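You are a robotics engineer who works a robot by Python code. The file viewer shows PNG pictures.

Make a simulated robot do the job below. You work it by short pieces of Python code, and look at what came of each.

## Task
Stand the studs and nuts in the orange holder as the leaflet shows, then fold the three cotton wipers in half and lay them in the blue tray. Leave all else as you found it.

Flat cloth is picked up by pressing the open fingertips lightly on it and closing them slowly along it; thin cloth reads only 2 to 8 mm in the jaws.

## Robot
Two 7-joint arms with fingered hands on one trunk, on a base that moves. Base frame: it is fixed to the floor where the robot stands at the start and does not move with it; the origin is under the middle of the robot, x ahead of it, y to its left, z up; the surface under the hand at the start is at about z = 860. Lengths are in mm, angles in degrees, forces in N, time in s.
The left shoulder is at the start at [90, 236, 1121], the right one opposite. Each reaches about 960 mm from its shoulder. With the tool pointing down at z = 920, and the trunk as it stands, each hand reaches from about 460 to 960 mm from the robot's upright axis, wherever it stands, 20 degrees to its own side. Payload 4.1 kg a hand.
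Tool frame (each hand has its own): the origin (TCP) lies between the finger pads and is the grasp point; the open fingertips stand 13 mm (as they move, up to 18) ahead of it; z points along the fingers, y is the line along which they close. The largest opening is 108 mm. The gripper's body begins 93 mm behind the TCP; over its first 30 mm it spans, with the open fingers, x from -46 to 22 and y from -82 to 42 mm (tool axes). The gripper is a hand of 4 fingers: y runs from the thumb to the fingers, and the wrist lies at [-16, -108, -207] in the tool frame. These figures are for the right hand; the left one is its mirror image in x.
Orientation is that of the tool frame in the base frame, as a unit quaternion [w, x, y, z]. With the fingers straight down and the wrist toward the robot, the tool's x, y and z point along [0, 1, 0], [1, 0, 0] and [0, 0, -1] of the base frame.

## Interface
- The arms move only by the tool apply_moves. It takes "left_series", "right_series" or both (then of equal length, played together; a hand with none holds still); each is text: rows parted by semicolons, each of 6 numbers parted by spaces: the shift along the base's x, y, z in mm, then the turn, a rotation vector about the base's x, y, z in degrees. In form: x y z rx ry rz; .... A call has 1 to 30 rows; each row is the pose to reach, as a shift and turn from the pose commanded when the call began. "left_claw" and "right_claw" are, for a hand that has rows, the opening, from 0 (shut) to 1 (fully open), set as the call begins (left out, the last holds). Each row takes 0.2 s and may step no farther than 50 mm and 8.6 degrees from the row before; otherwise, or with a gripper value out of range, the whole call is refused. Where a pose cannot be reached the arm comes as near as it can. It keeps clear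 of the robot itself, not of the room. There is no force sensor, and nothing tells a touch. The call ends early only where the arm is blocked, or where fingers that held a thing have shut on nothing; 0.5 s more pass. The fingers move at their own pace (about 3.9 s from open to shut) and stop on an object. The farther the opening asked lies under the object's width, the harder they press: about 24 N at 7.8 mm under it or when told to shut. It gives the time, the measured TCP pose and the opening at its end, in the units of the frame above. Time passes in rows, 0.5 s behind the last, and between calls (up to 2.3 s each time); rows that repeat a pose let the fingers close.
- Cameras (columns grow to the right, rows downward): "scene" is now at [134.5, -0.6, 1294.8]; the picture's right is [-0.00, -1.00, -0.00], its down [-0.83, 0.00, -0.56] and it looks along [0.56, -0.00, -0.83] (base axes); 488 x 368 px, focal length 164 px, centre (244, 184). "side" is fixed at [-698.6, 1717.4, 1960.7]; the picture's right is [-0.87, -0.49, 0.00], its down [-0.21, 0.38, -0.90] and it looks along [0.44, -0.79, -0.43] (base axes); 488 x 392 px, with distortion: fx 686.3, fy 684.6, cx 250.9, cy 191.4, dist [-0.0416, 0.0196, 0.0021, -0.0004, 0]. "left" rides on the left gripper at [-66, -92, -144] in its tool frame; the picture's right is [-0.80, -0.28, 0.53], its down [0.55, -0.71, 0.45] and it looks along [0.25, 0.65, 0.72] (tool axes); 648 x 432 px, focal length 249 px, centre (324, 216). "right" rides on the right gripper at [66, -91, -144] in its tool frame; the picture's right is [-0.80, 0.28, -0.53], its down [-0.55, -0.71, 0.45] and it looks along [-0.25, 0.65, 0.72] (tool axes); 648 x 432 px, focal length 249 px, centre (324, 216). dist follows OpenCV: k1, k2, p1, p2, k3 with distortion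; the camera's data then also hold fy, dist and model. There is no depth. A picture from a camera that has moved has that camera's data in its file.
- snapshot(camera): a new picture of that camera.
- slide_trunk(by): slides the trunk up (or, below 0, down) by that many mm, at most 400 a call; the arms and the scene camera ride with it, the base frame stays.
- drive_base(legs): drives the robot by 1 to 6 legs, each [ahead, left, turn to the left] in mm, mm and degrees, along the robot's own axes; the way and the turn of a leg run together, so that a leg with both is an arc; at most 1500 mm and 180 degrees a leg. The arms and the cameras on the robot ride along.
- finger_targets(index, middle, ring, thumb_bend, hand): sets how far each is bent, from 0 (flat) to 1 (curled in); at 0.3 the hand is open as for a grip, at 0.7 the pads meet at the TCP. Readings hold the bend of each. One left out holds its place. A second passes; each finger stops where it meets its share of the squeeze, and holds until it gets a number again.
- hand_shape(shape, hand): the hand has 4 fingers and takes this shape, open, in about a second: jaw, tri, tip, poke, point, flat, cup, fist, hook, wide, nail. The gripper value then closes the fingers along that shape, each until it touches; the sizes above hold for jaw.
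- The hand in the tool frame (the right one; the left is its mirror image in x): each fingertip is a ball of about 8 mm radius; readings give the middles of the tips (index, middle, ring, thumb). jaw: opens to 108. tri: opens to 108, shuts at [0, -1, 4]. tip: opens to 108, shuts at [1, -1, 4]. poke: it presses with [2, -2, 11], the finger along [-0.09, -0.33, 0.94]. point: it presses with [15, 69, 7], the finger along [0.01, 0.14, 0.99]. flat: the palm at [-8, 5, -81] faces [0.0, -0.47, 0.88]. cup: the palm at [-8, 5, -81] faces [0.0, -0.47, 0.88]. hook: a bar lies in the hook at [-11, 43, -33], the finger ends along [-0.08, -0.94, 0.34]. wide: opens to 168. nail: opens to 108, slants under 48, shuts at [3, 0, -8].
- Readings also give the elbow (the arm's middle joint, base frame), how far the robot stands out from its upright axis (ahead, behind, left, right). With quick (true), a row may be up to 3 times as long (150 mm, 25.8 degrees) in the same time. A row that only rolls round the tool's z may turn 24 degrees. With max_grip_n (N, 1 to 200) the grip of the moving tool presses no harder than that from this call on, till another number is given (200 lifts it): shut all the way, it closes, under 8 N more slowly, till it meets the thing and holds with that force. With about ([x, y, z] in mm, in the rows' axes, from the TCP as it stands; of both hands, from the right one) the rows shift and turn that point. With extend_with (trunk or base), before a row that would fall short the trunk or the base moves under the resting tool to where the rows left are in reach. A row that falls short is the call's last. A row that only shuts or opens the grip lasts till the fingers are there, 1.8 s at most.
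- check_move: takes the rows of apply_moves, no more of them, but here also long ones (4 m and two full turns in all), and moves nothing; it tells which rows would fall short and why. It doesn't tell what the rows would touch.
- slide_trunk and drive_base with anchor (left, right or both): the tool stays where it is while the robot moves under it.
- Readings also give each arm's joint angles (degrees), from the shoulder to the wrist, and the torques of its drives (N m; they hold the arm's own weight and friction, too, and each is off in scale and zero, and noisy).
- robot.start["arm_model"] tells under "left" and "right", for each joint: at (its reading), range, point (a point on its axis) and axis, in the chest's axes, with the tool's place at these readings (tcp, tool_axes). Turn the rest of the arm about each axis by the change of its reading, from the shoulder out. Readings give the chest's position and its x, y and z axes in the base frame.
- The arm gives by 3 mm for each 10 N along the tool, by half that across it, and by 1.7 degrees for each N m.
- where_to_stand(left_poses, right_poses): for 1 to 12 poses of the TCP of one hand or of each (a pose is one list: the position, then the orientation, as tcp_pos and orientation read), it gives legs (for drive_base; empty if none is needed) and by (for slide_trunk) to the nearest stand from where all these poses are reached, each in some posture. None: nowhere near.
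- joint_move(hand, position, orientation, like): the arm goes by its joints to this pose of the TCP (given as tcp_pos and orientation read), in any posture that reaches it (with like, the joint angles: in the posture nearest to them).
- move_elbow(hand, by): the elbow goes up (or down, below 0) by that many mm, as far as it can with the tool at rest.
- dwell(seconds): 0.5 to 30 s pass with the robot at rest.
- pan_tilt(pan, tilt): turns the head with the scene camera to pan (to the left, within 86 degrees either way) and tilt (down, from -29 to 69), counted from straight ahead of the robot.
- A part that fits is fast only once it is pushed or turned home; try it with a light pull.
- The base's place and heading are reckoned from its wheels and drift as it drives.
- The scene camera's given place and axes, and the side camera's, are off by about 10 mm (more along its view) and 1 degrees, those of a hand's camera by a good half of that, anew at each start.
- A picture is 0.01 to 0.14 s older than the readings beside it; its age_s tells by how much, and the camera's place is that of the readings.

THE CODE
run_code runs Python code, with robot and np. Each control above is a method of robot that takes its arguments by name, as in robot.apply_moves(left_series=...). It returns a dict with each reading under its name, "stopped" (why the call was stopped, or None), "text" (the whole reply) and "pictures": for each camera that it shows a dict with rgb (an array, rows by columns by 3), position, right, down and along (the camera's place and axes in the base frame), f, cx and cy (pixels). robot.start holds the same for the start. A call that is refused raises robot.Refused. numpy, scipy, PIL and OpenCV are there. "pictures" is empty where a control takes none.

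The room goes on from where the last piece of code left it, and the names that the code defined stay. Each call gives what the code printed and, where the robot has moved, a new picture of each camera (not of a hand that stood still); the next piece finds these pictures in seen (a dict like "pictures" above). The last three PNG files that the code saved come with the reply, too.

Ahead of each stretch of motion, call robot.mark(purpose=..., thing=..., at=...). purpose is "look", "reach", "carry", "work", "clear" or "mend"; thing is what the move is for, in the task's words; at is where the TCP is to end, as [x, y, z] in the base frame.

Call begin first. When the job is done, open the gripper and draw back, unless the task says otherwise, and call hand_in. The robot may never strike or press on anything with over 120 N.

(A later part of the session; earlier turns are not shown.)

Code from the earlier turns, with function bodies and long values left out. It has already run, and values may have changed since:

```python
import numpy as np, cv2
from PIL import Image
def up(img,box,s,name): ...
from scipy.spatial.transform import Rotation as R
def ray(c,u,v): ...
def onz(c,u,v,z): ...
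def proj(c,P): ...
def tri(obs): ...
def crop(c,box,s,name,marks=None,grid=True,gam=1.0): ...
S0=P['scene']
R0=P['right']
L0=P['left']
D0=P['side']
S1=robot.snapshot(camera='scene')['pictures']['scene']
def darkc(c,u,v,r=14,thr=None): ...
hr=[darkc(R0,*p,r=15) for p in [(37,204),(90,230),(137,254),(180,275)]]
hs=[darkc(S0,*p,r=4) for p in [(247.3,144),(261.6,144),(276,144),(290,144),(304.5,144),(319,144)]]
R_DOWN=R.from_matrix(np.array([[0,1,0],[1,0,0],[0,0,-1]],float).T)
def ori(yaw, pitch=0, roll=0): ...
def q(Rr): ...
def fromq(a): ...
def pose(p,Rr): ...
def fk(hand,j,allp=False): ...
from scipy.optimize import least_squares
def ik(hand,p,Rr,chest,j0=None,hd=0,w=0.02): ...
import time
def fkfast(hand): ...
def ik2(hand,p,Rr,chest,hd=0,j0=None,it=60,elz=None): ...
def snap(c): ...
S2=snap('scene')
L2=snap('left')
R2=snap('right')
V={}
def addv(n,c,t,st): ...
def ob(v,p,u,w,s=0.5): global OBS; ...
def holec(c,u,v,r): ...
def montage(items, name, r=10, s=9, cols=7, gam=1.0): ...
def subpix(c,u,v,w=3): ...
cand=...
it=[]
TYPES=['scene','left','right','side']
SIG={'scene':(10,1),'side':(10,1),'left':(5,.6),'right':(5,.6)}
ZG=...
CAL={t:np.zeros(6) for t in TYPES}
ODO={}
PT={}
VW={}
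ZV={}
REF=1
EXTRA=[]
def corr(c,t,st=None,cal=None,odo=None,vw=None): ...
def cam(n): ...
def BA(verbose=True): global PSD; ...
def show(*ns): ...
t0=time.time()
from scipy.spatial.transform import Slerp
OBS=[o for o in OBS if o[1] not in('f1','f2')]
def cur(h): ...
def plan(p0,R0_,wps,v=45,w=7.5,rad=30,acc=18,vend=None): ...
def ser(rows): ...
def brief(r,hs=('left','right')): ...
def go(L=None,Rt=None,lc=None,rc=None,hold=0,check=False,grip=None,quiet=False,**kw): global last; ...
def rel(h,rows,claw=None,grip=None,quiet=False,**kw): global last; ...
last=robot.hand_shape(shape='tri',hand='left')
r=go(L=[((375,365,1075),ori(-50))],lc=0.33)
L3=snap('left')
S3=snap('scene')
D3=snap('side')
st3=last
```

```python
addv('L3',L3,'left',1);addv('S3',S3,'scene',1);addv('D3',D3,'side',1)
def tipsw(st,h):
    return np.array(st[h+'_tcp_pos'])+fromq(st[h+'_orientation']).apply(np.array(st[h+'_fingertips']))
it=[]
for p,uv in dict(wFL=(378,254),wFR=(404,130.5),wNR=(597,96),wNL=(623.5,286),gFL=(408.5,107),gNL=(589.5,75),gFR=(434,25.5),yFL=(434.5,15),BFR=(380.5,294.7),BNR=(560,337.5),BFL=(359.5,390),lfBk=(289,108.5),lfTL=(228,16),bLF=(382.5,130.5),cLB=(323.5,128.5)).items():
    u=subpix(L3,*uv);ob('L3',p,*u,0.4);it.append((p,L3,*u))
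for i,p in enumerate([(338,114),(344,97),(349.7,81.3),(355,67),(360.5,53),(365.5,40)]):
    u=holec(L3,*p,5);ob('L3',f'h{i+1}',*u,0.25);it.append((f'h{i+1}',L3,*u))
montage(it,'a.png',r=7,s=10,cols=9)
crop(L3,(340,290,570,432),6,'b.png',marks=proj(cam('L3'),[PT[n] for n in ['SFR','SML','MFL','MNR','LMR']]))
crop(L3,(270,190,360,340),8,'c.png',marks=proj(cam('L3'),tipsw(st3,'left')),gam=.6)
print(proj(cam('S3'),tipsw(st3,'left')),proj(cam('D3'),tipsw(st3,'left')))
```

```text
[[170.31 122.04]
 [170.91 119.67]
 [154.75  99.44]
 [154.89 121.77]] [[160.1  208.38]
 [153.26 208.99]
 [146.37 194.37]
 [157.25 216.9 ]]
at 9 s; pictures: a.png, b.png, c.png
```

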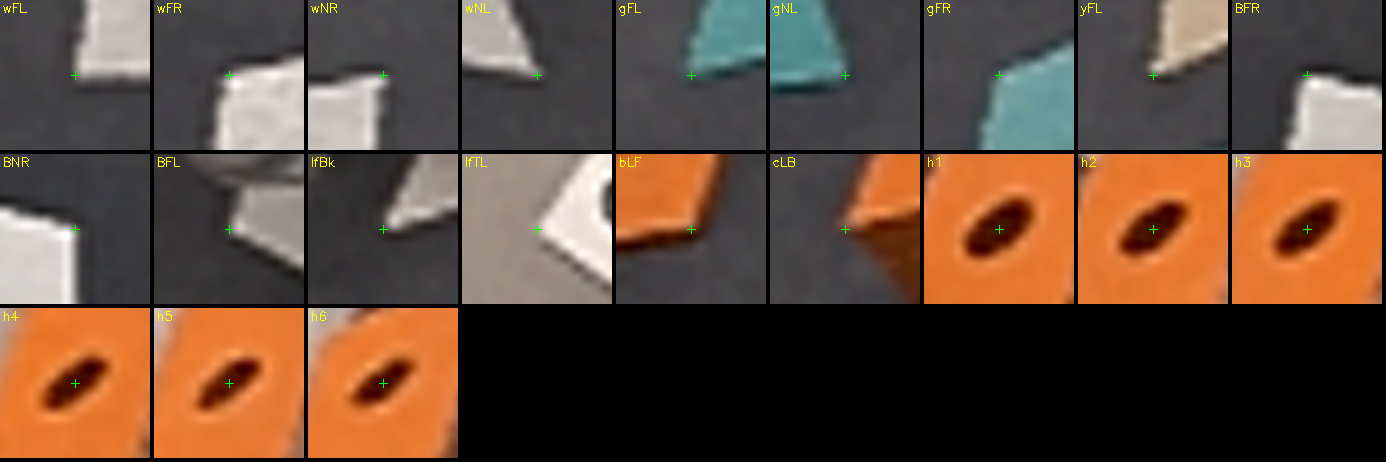

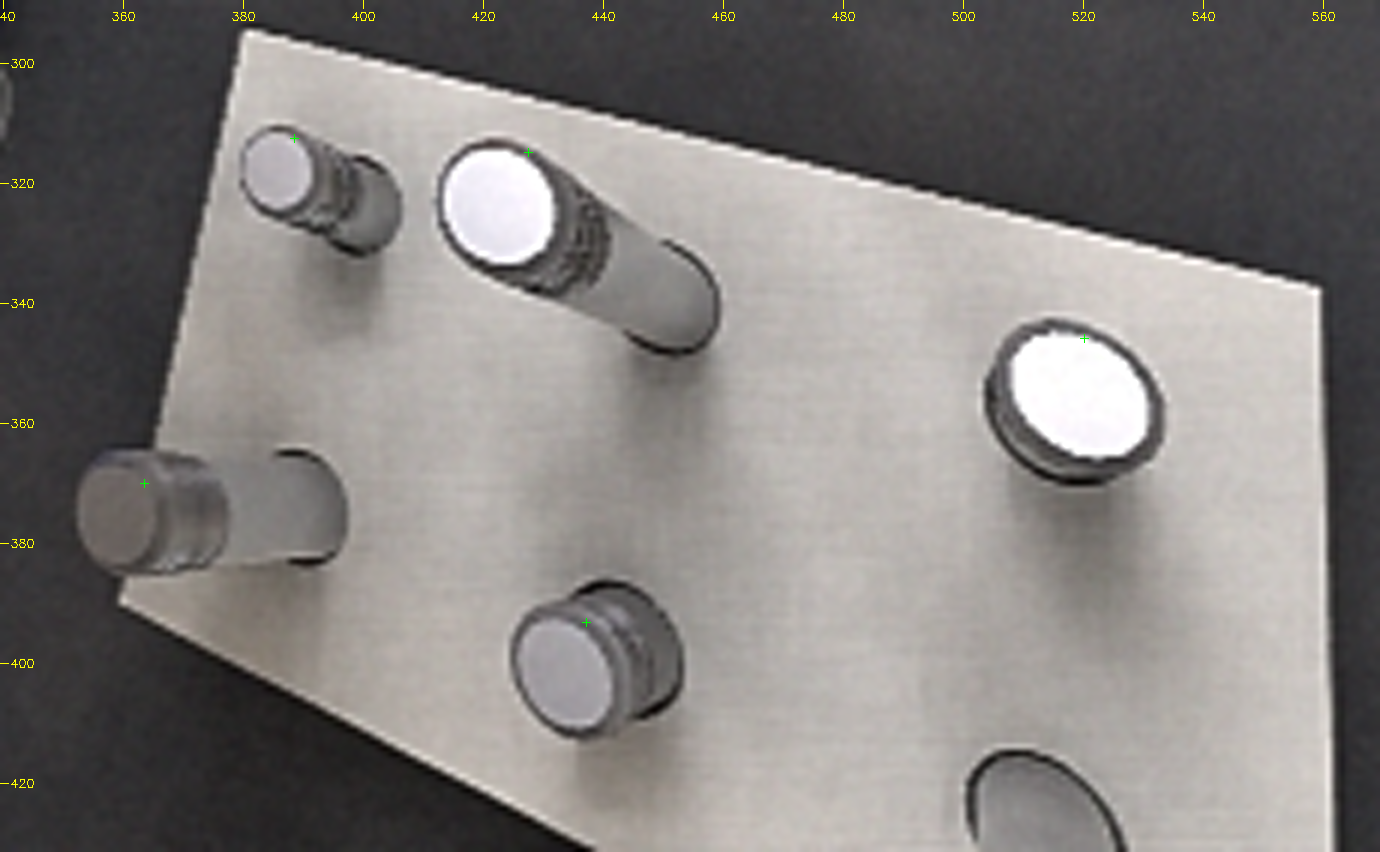

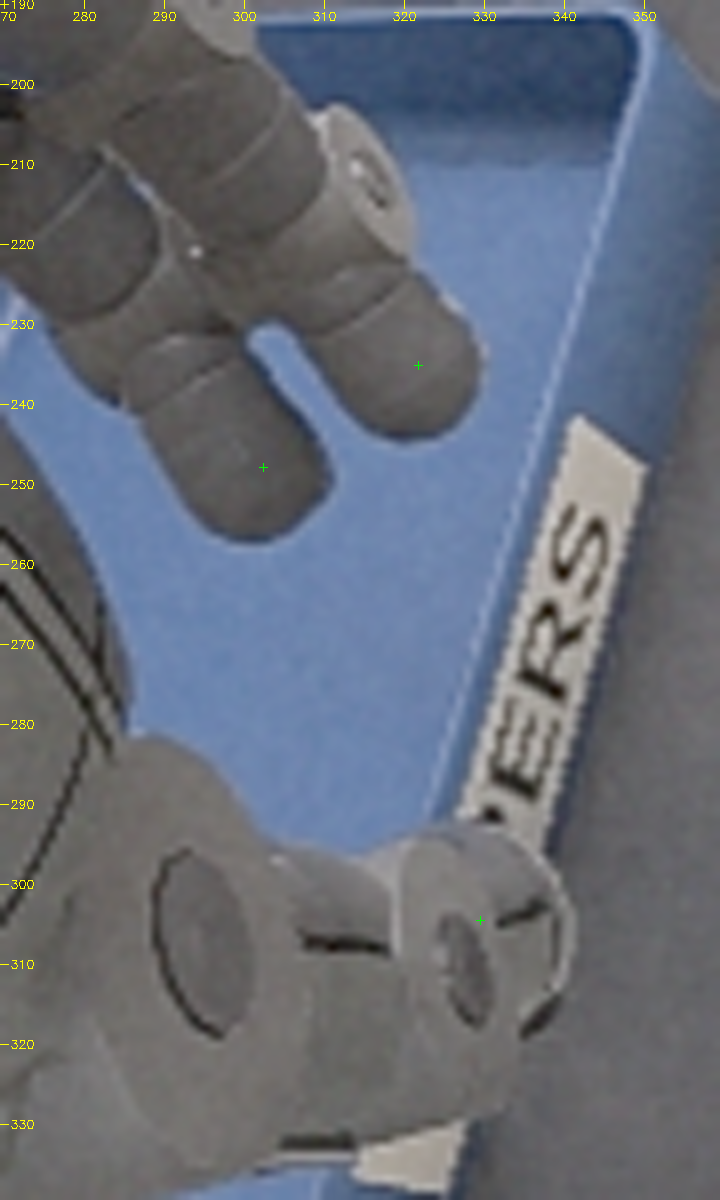

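```python
def known(n,p,s=0.5):
    p=np.array(p,float);PT[n]=p.copy();EXTRA.append(lambda X,n=n,p=p,s=s:(X(n)-p)/s)
T=tipsw(st3,'left')
known('i3',T[0]);known('m3',T[1]);known('t3',T[3])
ob('L3','i3',320.3,234.6,.7);ob('L3','m3',300.9,247.2,.7);ob('L3','t3',329.7,304.5,1.2)
ob('S3','i3',170.1,121.5,.5);ob('S3','t3',154.6,121.6,.5);ob('D3','t3',158.5,216.5,.6)
for p,uv in dict(SFR=(385.7,317.7),LMR=(422.5,323.7),MNR=(519.5,355.5),MFL=(359,374.7),SML=(433.7,401.5)).items(): ob('L3',p,*uv,0.4)
# static points seen again by the scene and side cameras
for o in list(OBS):
    if o[0]=='S2' and o[1][0] in 'wgyh': ob('S3',o[1],*(holec(S3,o[2],o[3],3) if o[1][0]=='h' else subpix(S3,o[2],o[3])),o[4]*1.4)
    if o[0]=='D0' and o[1] in('wFL','wNL','BNL','BNR','BFL','h1','h2','h6','lfBR'): ob('D3',o[1],o[2],o[3],o[4]*1.4)
ob('D3','wFR',*subpix(D3,205.5,223));ob('D3','gFR',*subpix(D3,252.5,189));ob('D3','bLF',195,218,.7)
ob('S3','BNL',132,175);ob('S3','BNR',152.3,184.2);ob('S3','BFR',184.3,159.3)
BA();show('h1','h6','SFR','SML','MFL','MNR','LMR','LNL','BFR','BNR','wFL','p1')
c=cam('L3');print([onz(c,*uv,ZV['blk']) for uv in [(399,323.5),(450.5,339),(389.5,374),(442,397.5),(517,358)]])
print('dia',np.linalg.norm(onz(c,503.5,355,ZV['M'])-onz(c,533.5,358,ZV['M'])))
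c=cam('R0');print('hole',np.linalg.norm(onz(c,171.7,276,ZV['top'])-onz(c,188.7,275,ZV['top'])))
```

```text
cost 42.041069429745164 341
scene [ -1.98 -15.82   0.89  -0.19  -0.75  -0.5 ] +- [1.1  1.36 1.15 0.12 0.1  0.09]
left [ 2.12 -0.5   7.11 -0.4   0.11 -0.34] +- [0.67 0.68 1.03 0.1  0.11 0.11]
right [1.64 6.06 4.5  0.15 0.13 0.52] +- [1.8  1.81 1.56 0.23 0.25 0.16]
side [-2.51  2.33 -8.95 -0.03 -0.34  0.05] +- [4.95 4.38 6.09 0.12 0.13 0.21]
{0: array([2.  , 1.13, 0.05])} {'top': np.float64(903.0), 'cloth': np.float64(863.2), 'plate': np.float64(866.0), 'peg': np.float64(884.9), 'pk': np.float64(874.8), 'blk': np.float64(897.6), 'fl': np.float64(-19991.2), 'S': np.float64(940.2), 'M': np.float64(973.6), 'L': np.float64(1014.8)}
D0 rms 0.39 [ 0.    0.05 -0.02  0.   -0.   -0.  ] [('MFL', array([-0.7, -1.6]))]
D3 rms 0.27 [-0.01 -0.03  0.03 -0.   -0.    0.  ] []
L0 rms 0.14 [ 0.12  0.01  0.01  0.   -0.01  0.02] []
L2 rms 0.17 [ 0.14  0.24  0.12  0.04 -0.01  0.01] []
L3 rms 0.22 [-0.33  0.   -0.19 -0.01  0.05 -0.02] []
R0 rms 0.19 [ 0.1   0.03 -0.05  0.01 -0.01 -0.  ] []
R2 rms 0.22 [-0.11 -0.09  0.   -0.    0.01 -0.  ] []
S0 rms 0.25 [-0.12 -0.01  0.06 -0.    0.02 -0.02] []
S1 rms 0.1 [-0.09 -0.03  0.   -0.01  0.01 -0.  ] []
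S2 rms 0.21 [ 0.13  0.03  0.01  0.01 -0.01  0.03] []
S3 rms 0.16 [ 0.01  0.16 -0.01  0.02  0.    0.  ] []
h1 [584.1  -2.9 903.1] +- [0.9 0.7 1. ]
h6 [ 585.9 -253.5  903. ] +- [1.2 1.1 1. ]
SFR [370.4 378.3 940.2] +- [0.9 0.6 1.5]
SML [314.6 432.  940.2] +- [0.8 0.6 1.5]
MFL [370.7 432.8 973.6] +- [0.9 0.6 1.4]
MNR [259.8 377.4 973.6] +- [0.7 0.5 1.4]
LMR [ 315.4  377.9 1014.8] +- [0.7 0.5 1.3]
LNL [ 258.1  430.  1014.8] +- [1.3 1.6 1.3]
BFR [399.8 350.9 897.6] +- [0.9 0.6 1.1]
BNR [230.4 349.3 897.6] +- [0.7 0.6 1.1]
wFL [433.6 287.7 863.2] +- [0.8 0.7 1. ]
p1 [519.3  -3.2 884.9] +- [1.2 1.  1.4]
[array([369.41, 378.36, 897.63]), array([314.24, 377.79, 897.63]), array([369.08, 432.31, 897.63]), array([315.26, 432.24, 897.63]), array([259.14, 376.37, 897.63])]
dia 16.820670409415623
hole 17.041351965297626
at 9 s; pictures: none, as the robot has not moved
```

```python
c=cam('L3')
def angw(c,a,b,P): 
    return np.arccos(ray(c,*a)@ray(c,*b))*np.linalg.norm(np.array(P)-c['position'])
print('stud dia',angw(c,(364,364.3),(364,385.3),PT['MFL']-[0,0,5]),angw(c,(430,314.7),(421.5,335),PT['LMR']-[0,0,5]))
OFF=np.array([0.6,1.3,0])
def studpose(n,yaw,dz=9): 
    Rr=ori(yaw);return PT[n]-Rr.apply(OFF)-[0,0,dz],Rr
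p,Rr=studpose('SFR',-50);print(p)
go(L=[(p+[0,0,85],Rr),(p,Rr)],vend=5)
L4=snap('left');st4=last
crop(L4,(250,170,480,400),5,'a.png',marks=proj(corr(L4,'left'),np.vstack([tipsw(last,'left'),PT['SFR'],PT['LMR'],PT['MFL']])),gam=.7)
```

```text
stud dia 16.09410463121752 15.601286961655042
[369.1  378.87 931.23]
t 10.9 stopped None
left [368.7, 378.7, 930.6] rot [ -0.2   0.  -49.9] w 38.1 tips [[-8.9, 25.6, 3.6], [10.4, 25.5, 3.6], [26.8, -7.8, -60.2], [2.2, -26.4, 2.7]] elbow [-8.0, 414.0, 1016.0] j [2.9, 73.9, 23.1, 101.1, 102.3, -89.2, -38.0]
at 11 s; pictures: scene, left, side, a.png
```

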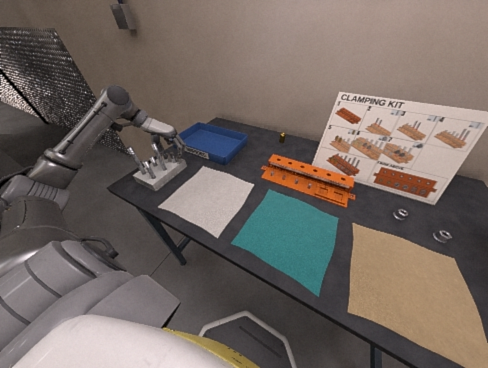

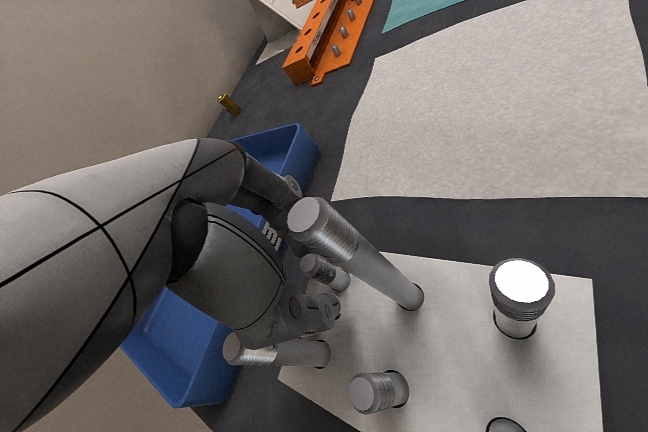

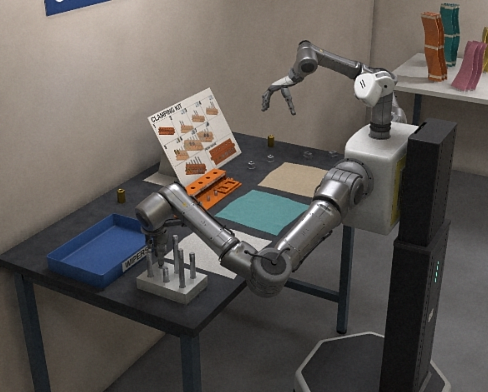

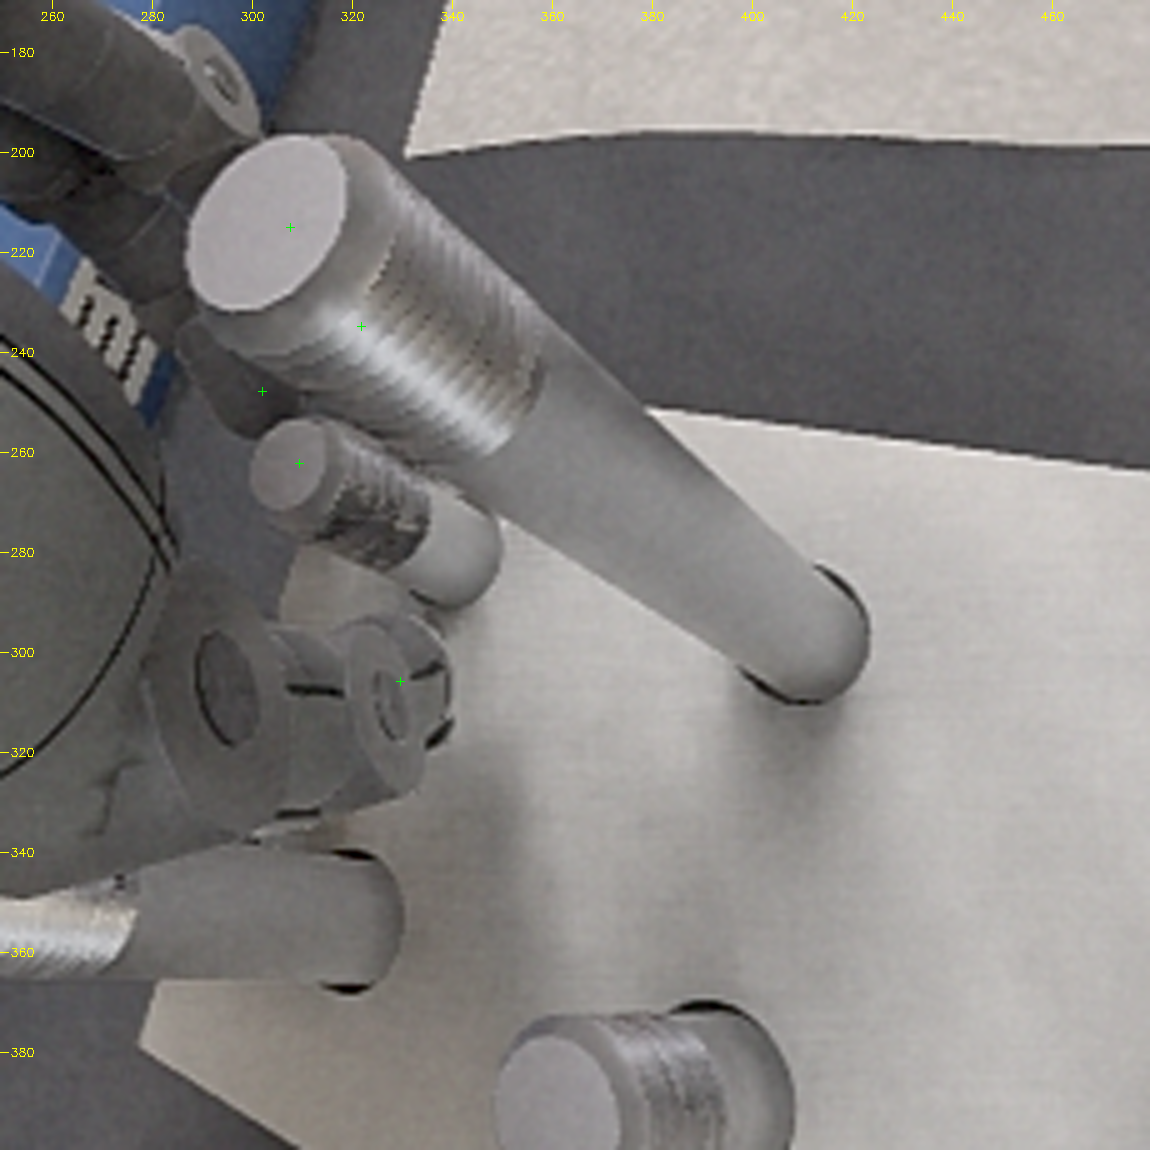

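```python
addv('L4',L4,'left',1)
def auto(v,names,mode='corner',r=5,sig=0.4,it=None):
    c=V[v][0];cc=cam(v);it=[] if it is None else it
    for n in names:
        uv=proj(cc,PT[n])[0]
        if not(4<uv[0]<c['rgb'].shape[1]-4 and 4<uv[1]<c['rgb'].shape[0]-4): continue
        if mode=='corner':
            g=cv2.cvtColor(c['rgb'],cv2.COLOR_RGB2GRAY).astype(np.float32)
            u=cv2.cornerSubPix(g,np.array([[uv]],np.float32),(5,5),(-1,-1),(3,30,0.01))[0,0];u=subpix(c,*u)
        else: u=np.array(holec(c,*uv,r))
        ob(v,n,*u,sig);it.append((f'{n} {np.linalg.norm(u-uv):.1f}',c,*u))
    return it
it=auto('L4',['wFL','wFR','gFL','BNR','BFL','lfBk','bLF','cLB']);it=auto('L4',['h1','h2','h3'],'hole',4,.3,it)
def facec(c,u,v,tol=14):
    g=cv2.GaussianBlur(c['rgb'],(0,0),.7);m=np.zeros((g.shape[0]+2,g.shape[1]+2),np.uint8)
    cv2.floodFill(g.copy(),m,(int(u),int(v)),0,(tol,)*3,(tol,)*3,cv2.FLOODFILL_FIXED_RANGE|cv2.FLOODFILL_MASK_ONLY|4|(1<<8))
    yy,xx=np.nonzero(m[1:-1,1:-1]);return xx.mean(),yy.mean(),len(xx)
print(facec(L4,522,281,50),facec(L4,303,214),facec(L4,231,348))
for p,uv in dict(SFR=(307,261.7),LMR=(302.8,214),SML=(360.5,391),MNR=facec(L4,522,281,50)[:2],MFL=(231,348.5)).items(): ob('L4',p,*uv,0.5 if p!='MFL' else 1);it.append((p,L4,*uv))
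montage(it,'a.png',r=14,s=6,cols=8)
BA();show('h1','h6','SFR','SML','MFL','MNR','LMR','LNL','BFR','BNR','wFL','p1')
print('in tool',fromq(last['left_orientation']).inv().apply(PT['SFR']-last['left_tcp_pos']))
```

```text
(np.float64(521.2839578454333), np.float64(280.93325526932085), 1708) (np.float64(303.35180412371136), np.float64(213.99355670103094), 776) (np.float64(230.75213675213675), np.float64(347.1937321937322), 351)
cost 58.78320680771766 373
scene [ -1.72 -15.67   0.93  -0.19  -0.77  -0.47] +- [1.1  1.32 1.13 0.11 0.1  0.09]
left [ 2.58 -0.52  7.31 -0.36  0.09 -0.27] +- [0.58 0.6  0.96 0.08 0.1  0.1 ]
right [1.2  6.32 4.46 0.15 0.16 0.55] +- [1.76 1.77 1.53 0.23 0.25 0.15]
side [-2.05  1.53 -9.99 -0.06 -0.35  0.14] +- [4.91 4.21 5.97 0.11 0.13 0.21]
{0: array([2.13, 1.15, 0.03])} {'top': np.float64(902.9), 'cloth': np.float64(862.7), 'plate': np.float64(865.9), 'peg': np.float64(884.7), 'pk': np.float64(874.6), 'blk': np.float64(897.2), 'fl': np.float64(-19991.2), 'S': np.float64(941.6), 'M': np.float64(974.8), 'L': np.float64(1015.8)}
D0 rms 0.39 [ 0.    0.04 -0.01  0.   -0.   -0.  ] [('MFL', array([-0.7, -1.9]))]
D3 rms 0.29 [-0.01 -0.01  0.02 -0.    0.    0.  ] []
L0 rms 0.13 [ 0.15 -0.02  0.04 -0.   -0.02  0.02] []
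L2 rms 0.17 [ 0.15  0.3   0.2   0.04 -0.02  0.01] []
L3 rms 0.28 [-0.07  0.13 -0.17  0.01  0.04  0.  ] []
L4 rms 0.56 [-0.31 -0.13 -0.14 -0.    0.01 -0.03] [('wFL', array([ 0.6, -1.2])), ('MFL', array([ 1.4, -2.3]))]
R0 rms 0.2 [ 0.11  0.04 -0.06  0.01 -0.01 -0.01] []
R2 rms 0.22 [-0.12 -0.09  0.01 -0.    0.01 -0.  ] []
S0 rms 0.3 [-0.14  0.01  0.13  0.01  0.01 -0.01] []
S1 rms 0.11 [-0.1  -0.02 -0.05 -0.    0.02 -0.  ] []
S2 rms 0.21 [ 0.15  0.02  0.01  0.01 -0.02  0.02] []
S3 rms 0.16 [ 0.03  0.16 -0.03  0.01 -0.01 -0.  ] []
h1 [584.2  -3.1 902.9] +- [0.8 0.7 1. ]
h6 [ 585.7 -253.5  902.9] +- [1.1 1.  1. ]
SFR [370.3 378.2 941.6] +- [0.8 0.5 1.2]
SML [314.9 431.4 941.6] +- [0.7 0.5 1.2]
MFL [370.6 432.9 974.8] +- [0.8 0.6 1.1]
MNR [260.  377.3 974.8] +- [0.7 0.5 1.1]
LMR [ 315.5  377.9 1015.8] +- [0.7 0.5 1. ]
LNL [ 258.3  429.5 1015.8] +- [1.3 1.6 1. ]
BFR [400.3 350.9 897.2] +- [0.8 0.6 1. ]
BNR [230.9 349.6 897.2] +- [0.7 0.6 1. ]
wFL [434.4 288.5 862.6] +- [0.7 0.6 1. ]
p1 [519.5  -3.3 884.7] +- [1.1 0.9 1.3]
in tool [  0.84   1.42 -11.  ]
at 11 s; pictures: a.png
```

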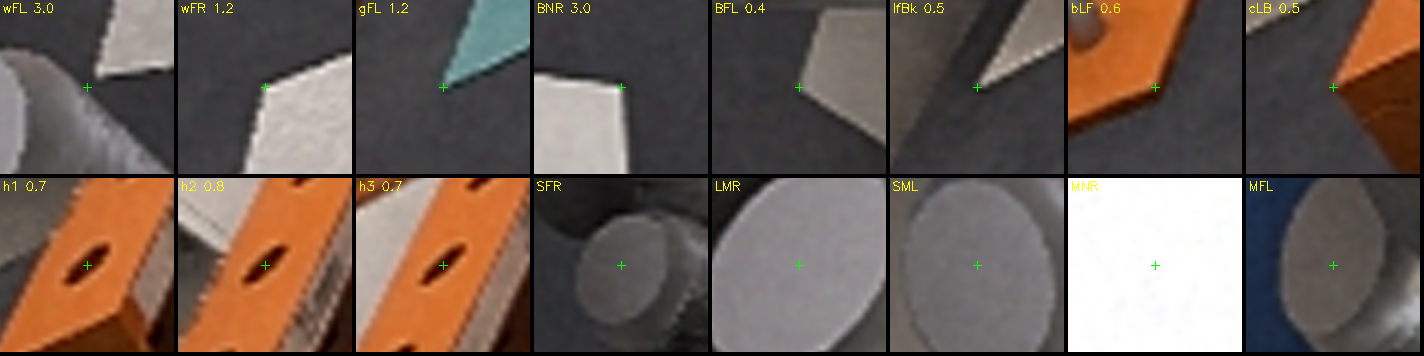

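```python
ob('L4','wFL',*subpix(L4,331,201),.4);ob('L4','MFL',231.5,346,1.5);BA(False)
rel('left',[[0,0,0]],claw=0,grip=15)
print(last['text'])
L5=snap('left');crop(L5,(250,200,400,340),7,'a.png',gam=.7)
```

```text
t 13.7 stopped None
left [369.0, 379.1, 930.7] rot [ -0.2   0.  -49.9] w 9.4 tips [[-9.9, 11.5, 3.7], [9.1, 11.2, 2.4], [27.0, -5.1, -69.8], [-1.2, -12.3, 2.7]] elbow [-7.0, 414.0, 1016.0] j [2.9, 73.9, 23.0, 101.0, 102.4, -89.2, -38.0]
t: 13.7
left_tcp_pos: [369.0, 379.1, 930.7]
left_orientation: [0.001, 0.939, 0.343, -0.001]
left_grip_width: 9.4
left_shape: tri
left_bend: [0.68, 0.68, 1.0, 0.66]
left_fingertips: [[-9.9, 11.5, 3.7], [9.1, 11.2, 2.4], [27.0, -5.1, -69.8], [-1.2, -12.3, 2.7]]
left_joint angles: [2.9, 73.9, 23.0, 101.0, 102.4, -89.2, -38.0]
left_joint torques: [15.22, 19.12, 6.51, 3.03, -0.25, 0.66, -0.07]
left_elbow: [-7.0, 414.0, 1016.0]
right_tcp_pos: [465.3, -533.1, 1087.1]
right_orientation: [0.0, 0.708, 0.707, 0.0]
right_grip_width: 107.9
right_shape: jaw
right_bend: [0.3, 0.3, 0.3, 0.3]
right_fingertips: [[8.7, 60.9, 4.2], [-10.8, 61.8, 4.1], [-27.1, 62.4, 0.8], [-6.8, -61.5, 1.8]]
right_joint angles: [66.7, 84.1, -36.0, 104.5, -98.7, 83.6, -143.1]
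right_joint torques: [15.61, 9.67, 8.9, -1.18, 0.45, -0.79, 0.05]
right_elbow: [135.0, -774.0, 1182.0]
left joints allow a turn about the tool's z of: [140.0, -190.0]
trunk travel left (down, up): [-616.0, 324.0]
robot x, y, heading: [-117.4, -197.5, -0.1]
stands out: [660.0, 290.0, 720.0, 650.0]
chest position: [-114.5, -195.1, 1108.3]
chest axes: [[1.0, -0.0003, -0.0031], [0.0003, 1.0, -0.0008], [0.0031, 0.0008, 1.0]]
head pan, tilt: [27.9, 45.0]
at 14 s; pictures: scene, left, side, a.png
```

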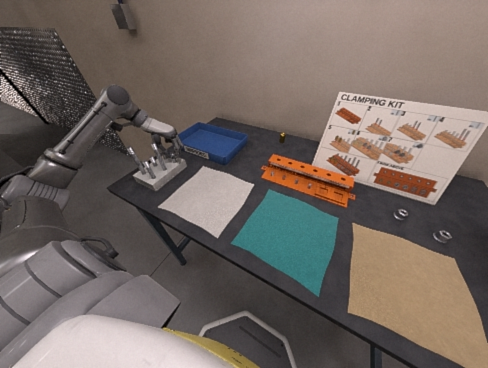

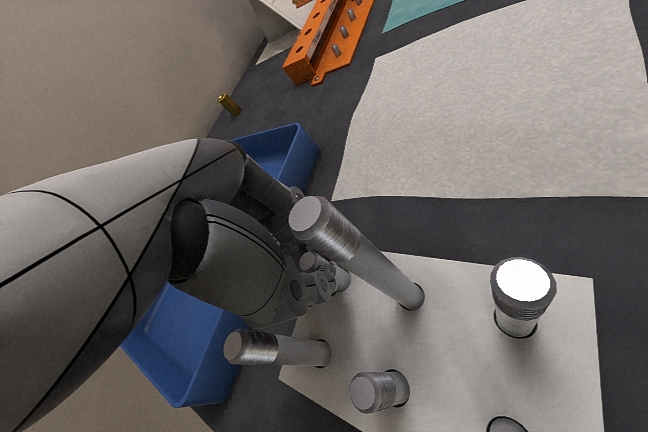

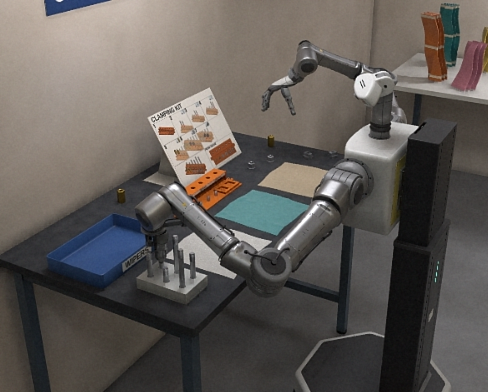

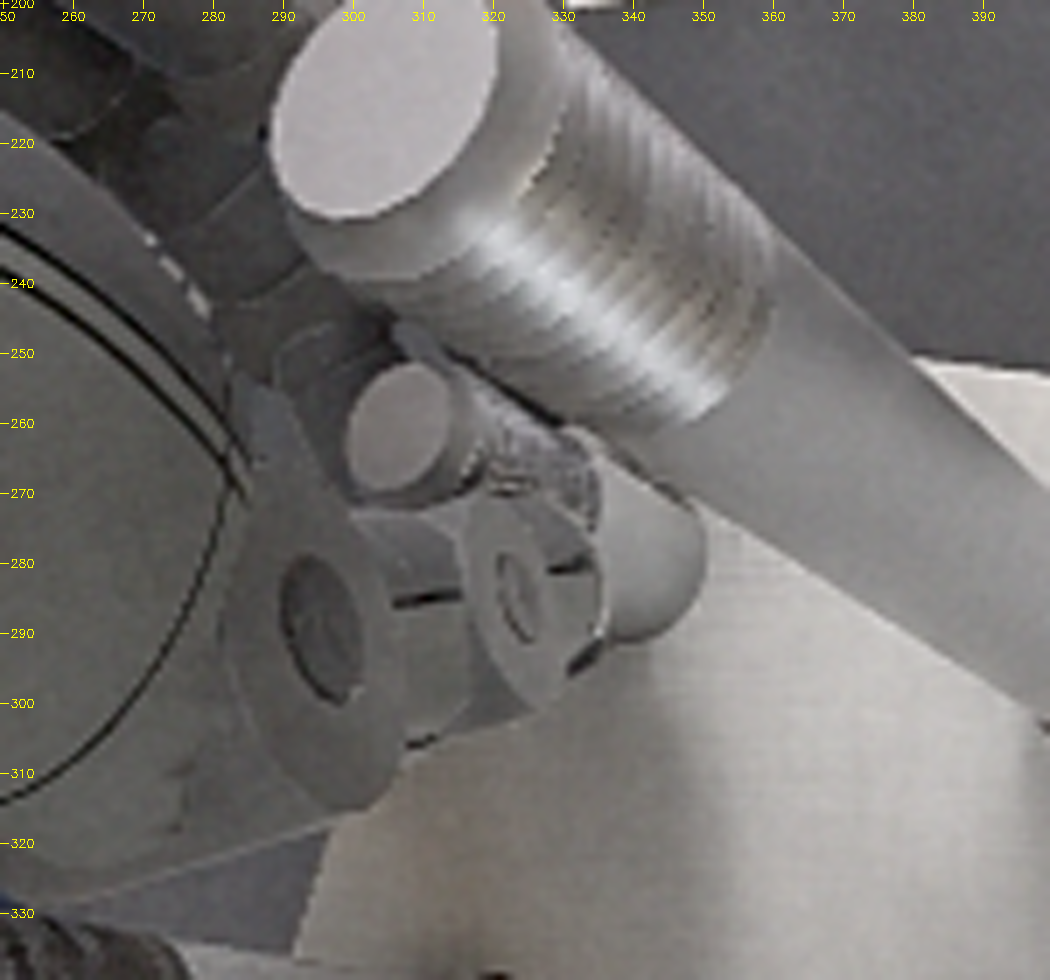

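```python
YP=-35
robot.mark(purpose='carry',thing='short stud',at=[583,-3,932])
p0,R0c=cur('left');Rp=ori(YP)
tgt=PT['h1']-Rp.apply([0,0.8,0])+[0,0,76]
go(L=[(p0+[0,0,85],R0c),(tgt+[-20,30,30],Rp),(tgt,Rp)],rad=30,acc=14)
L6=snap('left');S6=snap('scene');D6=snap('side');st6=last
crop(L6,(270,220,430,350),8,'a.png',gam=.8,marks=proj(corr(L6,'left'),[PT['h1'],PT['h2']]))
crop(S6,(240,110,320,190),12,'b.png');crop(D6,(140,150,220,230),12,'c.png')
```

```text
t 17.8 stopped None
left [583.8, -2.9, 979.7] rot [  0.2   0.1 -35.1] w 9.4 tips [[-10.3, 9.9, 4.8], [9.4, 9.8, 2.8], [27.6, -4.0, -71.1], [-1.2, -12.3, 2.7]] elbow [267.0, 268.0, 1030.0] j [58.3, 49.7, -32.9, 105.7, 66.5, -82.8, 20.4]
at 18 s; pictures: scene, left, side, a.png, b.png, c.png
```

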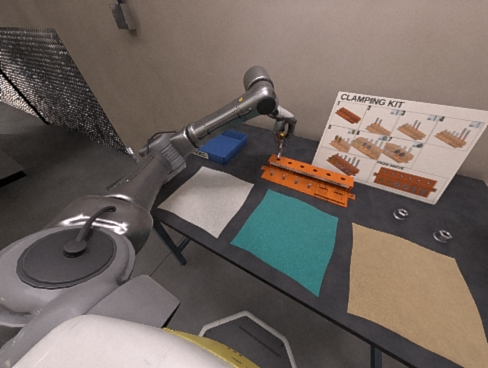

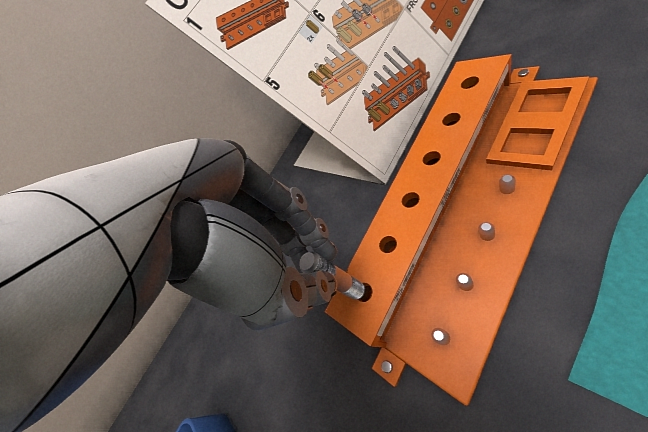

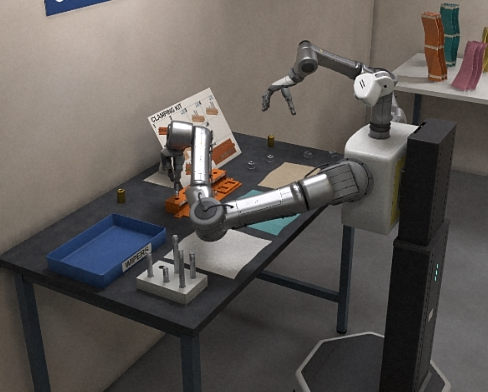

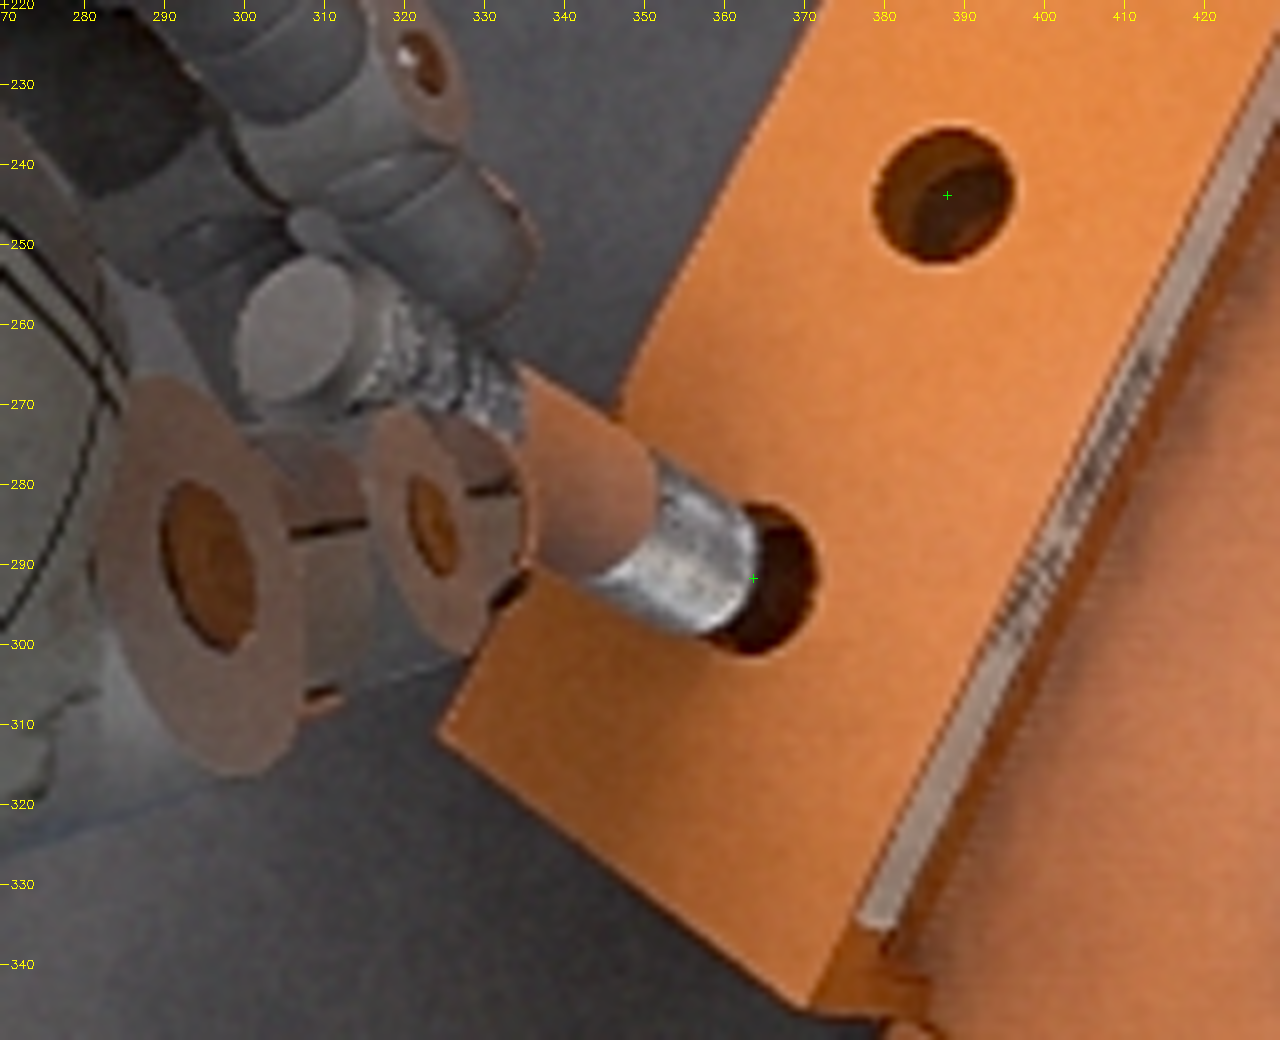

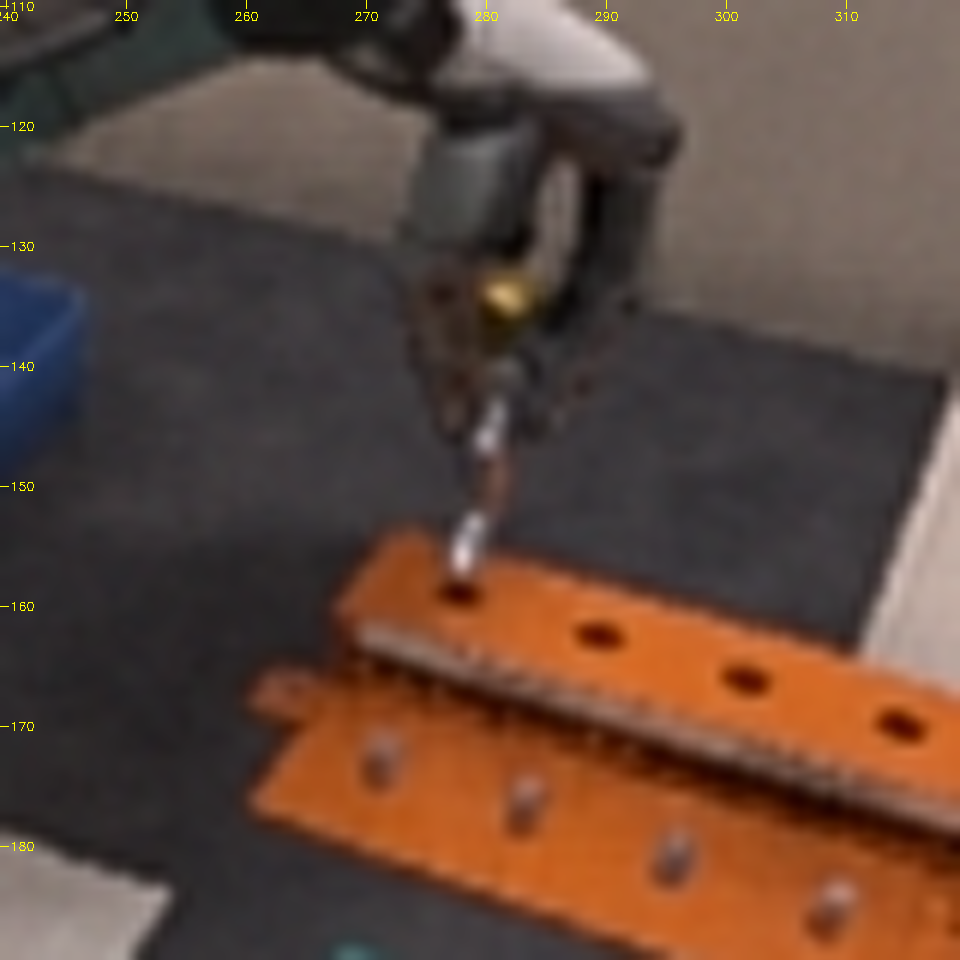

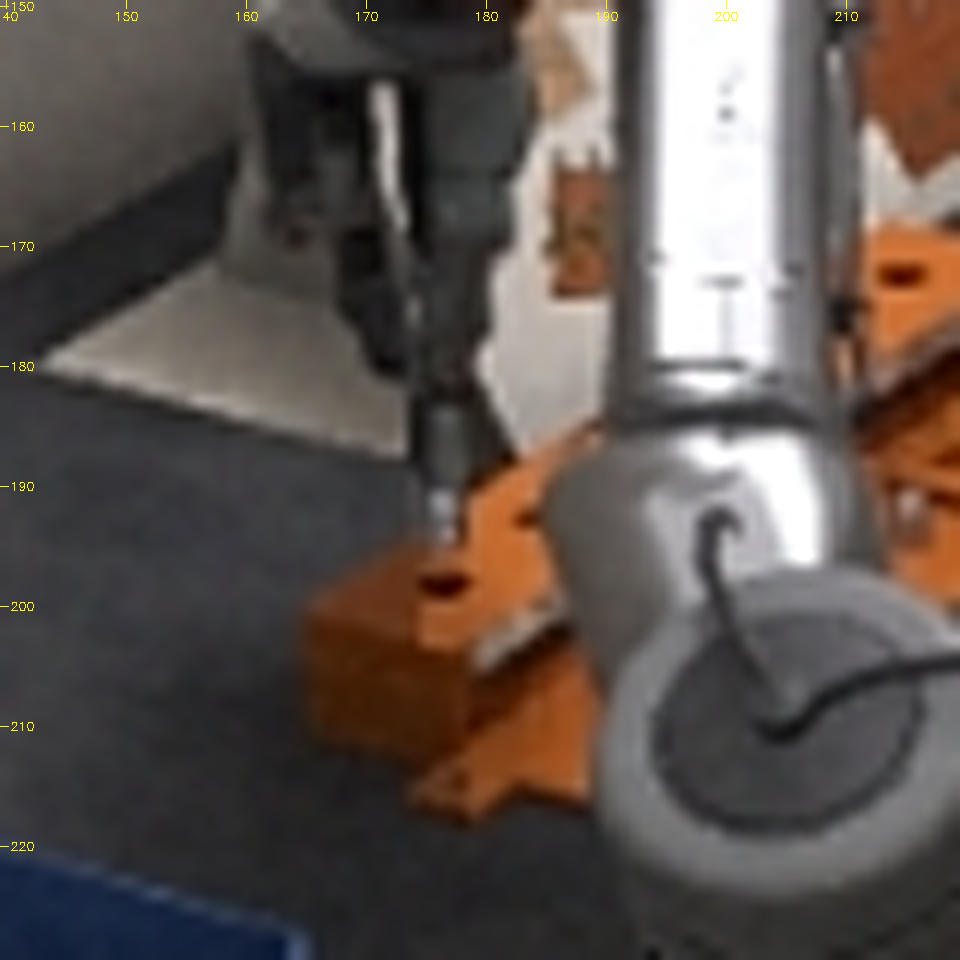

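```python
addv('L6',L6,'left',1)
it=auto('L6',['h2','h3','h4','h5','h6'],'hole',12,.25);it=auto('L6',['cLB','cRB','cRF','bLF','bRF','tLB','tLF','gFL','lfBk','lfBL','k5LB','k5RB','k6LB','k6RB'],it=it)
for n,uv in dict(p1=(438.5,335),p2=(463.5,279),p3=(486.3,228),p4=(507,180.5)).items():
    u=facec(L6,*uv,18)[:2];ob('L6',n,*u,.5);it.append((n,L6,*u))
montage(it,'b.png',r=10,s=7,cols=9)
BA();show('h1','h2','h6','p1','p2','p3','p4')
def circ(C,r,ax=(0,0,1),n=48):
    ax=np.array(ax,float);ax/=np.linalg.norm(ax);a=np.cross(ax,[1,0,0]);a/=np.linalg.norm(a);b=np.cross(ax,a);t=np.linspace(0,2*np.pi,n)
    return np.array(C)+r*(np.outer(np.cos(t),a)+np.outer(np.sin(t),b))
def overlay(c,box,s,name,curves,gam=.8):
    crop(c,box,s,name,gam=gam);im=np.array(Image.open(name))
    cols=[(0,255,0),(0,255,255),(255,0,255),(255,255,0)]
    for k,cv in enumerate(curves):
        for u,v in proj(c,cv):
            cv2.circle(im,(int(round((u-max(box[0],0)+.5)*s)),int(round((v-max(box[1],0)+.5)*s))),1,cols[k%4],-1)
    Image.fromarray(im).save(name)
c=cam('L6');p,Rr=cur('left')
top=onz(c,306.3,260.7,p[2]+11);print('top',top,Rr.inv().apply(top-p))
overlay(c,(290,230,400,310),12,'a.png',[circ(top,6),circ(top-[0,0,73],8),circ(PT['h1'],8.6),circ(PT['h2'],8.6)])
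```

```text
cost 66.93134552462527 419
scene [ -1.48 -15.51   0.97  -0.17  -0.78  -0.5 ] +- [1.03 1.28 1.02 0.11 0.09 0.08]
left [ 2.6  -0.58  7.16 -0.38  0.07 -0.3 ] +- [0.54 0.54 0.9  0.07 0.09 0.08]
right [1.87 5.76 5.11 0.1  0.05 0.5 ] +- [1.65 1.63 1.49 0.21 0.24 0.15]
side [-1.75  1.59 -9.44 -0.05 -0.36  0.1 ] +- [4.65 4.16 5.82 0.11 0.12 0.21]
{0: array([2.31, 1.39, 0.03])} {'top': np.float64(902.9), 'cloth': np.float64(862.6), 'plate': np.float64(865.8), 'peg': np.float64(884.5), 'pk': np.float64(874.6), 'blk': np.float64(897.2), 'fl': np.float64(-19991.2), 'S': np.float64(941.7), 'M': np.float64(974.7), 'L': np.float64(1015.9)}
D0 rms 0.39 [ 0.01  0.03 -0.01  0.   -0.   -0.  ] [('MFL', array([-0.7, -1.9]))]
D3 rms 0.28 [-0.01 -0.01  0.01 -0.    0.    0.  ] []
L0 rms 0.14 [ 0.2   0.06  0.06  0.01 -0.03  0.01] []
L2 rms 0.25 [ 0.2   0.28  0.11  0.03 -0.03  0.02] []
L3 rms 0.26 [-0.02  0.11 -0.21  0.01  0.04 -0.01] []
L4 rms 0.36 [-0.3  -0.06 -0.11  0.01 -0.   -0.04] []
L6 rms 0.42 [-0.16 -0.04  0.09 -0.01  0.02  0.03] [('lfBL', array([-2.7, -0.6]))]
R0 rms 0.19 [ 0.05  0.03 -0.14  0.    0.01  0.  ] []
R2 rms 0.24 [-0.06 -0.09  0.09 -0.   -0.01 -0.01] []
S0 rms 0.31 [-0.19 -0.03  0.18  0.01  0.02 -0.01] []
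S1 rms 0.11 [-0.04 -0.05 -0.08 -0.02  0.02 -0.  ] []
S2 rms 0.22 [ 0.14  0.03 -0.01  0.01 -0.01  0.02] []
S3 rms 0.16 [ 0.02  0.17 -0.03  0.02 -0.   -0.  ] []
h1 [584.3  -3.  902.9] +- [0.7 0.6 0.9]
h2 [584.7 -53.  902.9] +- [0.7 0.6 0.9]
h6 [ 586.1 -253.5  902.9] +- [0.9 0.8 0.9]
p1 [519.4  -3.3 884.6] +- [0.7 0.6 1.1]
p2 [519.8 -53.5 884.5] +- [0.8 0.7 1.1]
p3 [ 520.  -103.5  884.5] +- [0.8 0.7 1.1]
p4 [ 520.5 -153.8  884.5] +- [0.8 0.7 1.1]
top [586.7   -3.37 990.7 ] [  1.32   2.61 -11.  ]
at 18 s; pictures: b.png, a.png
```

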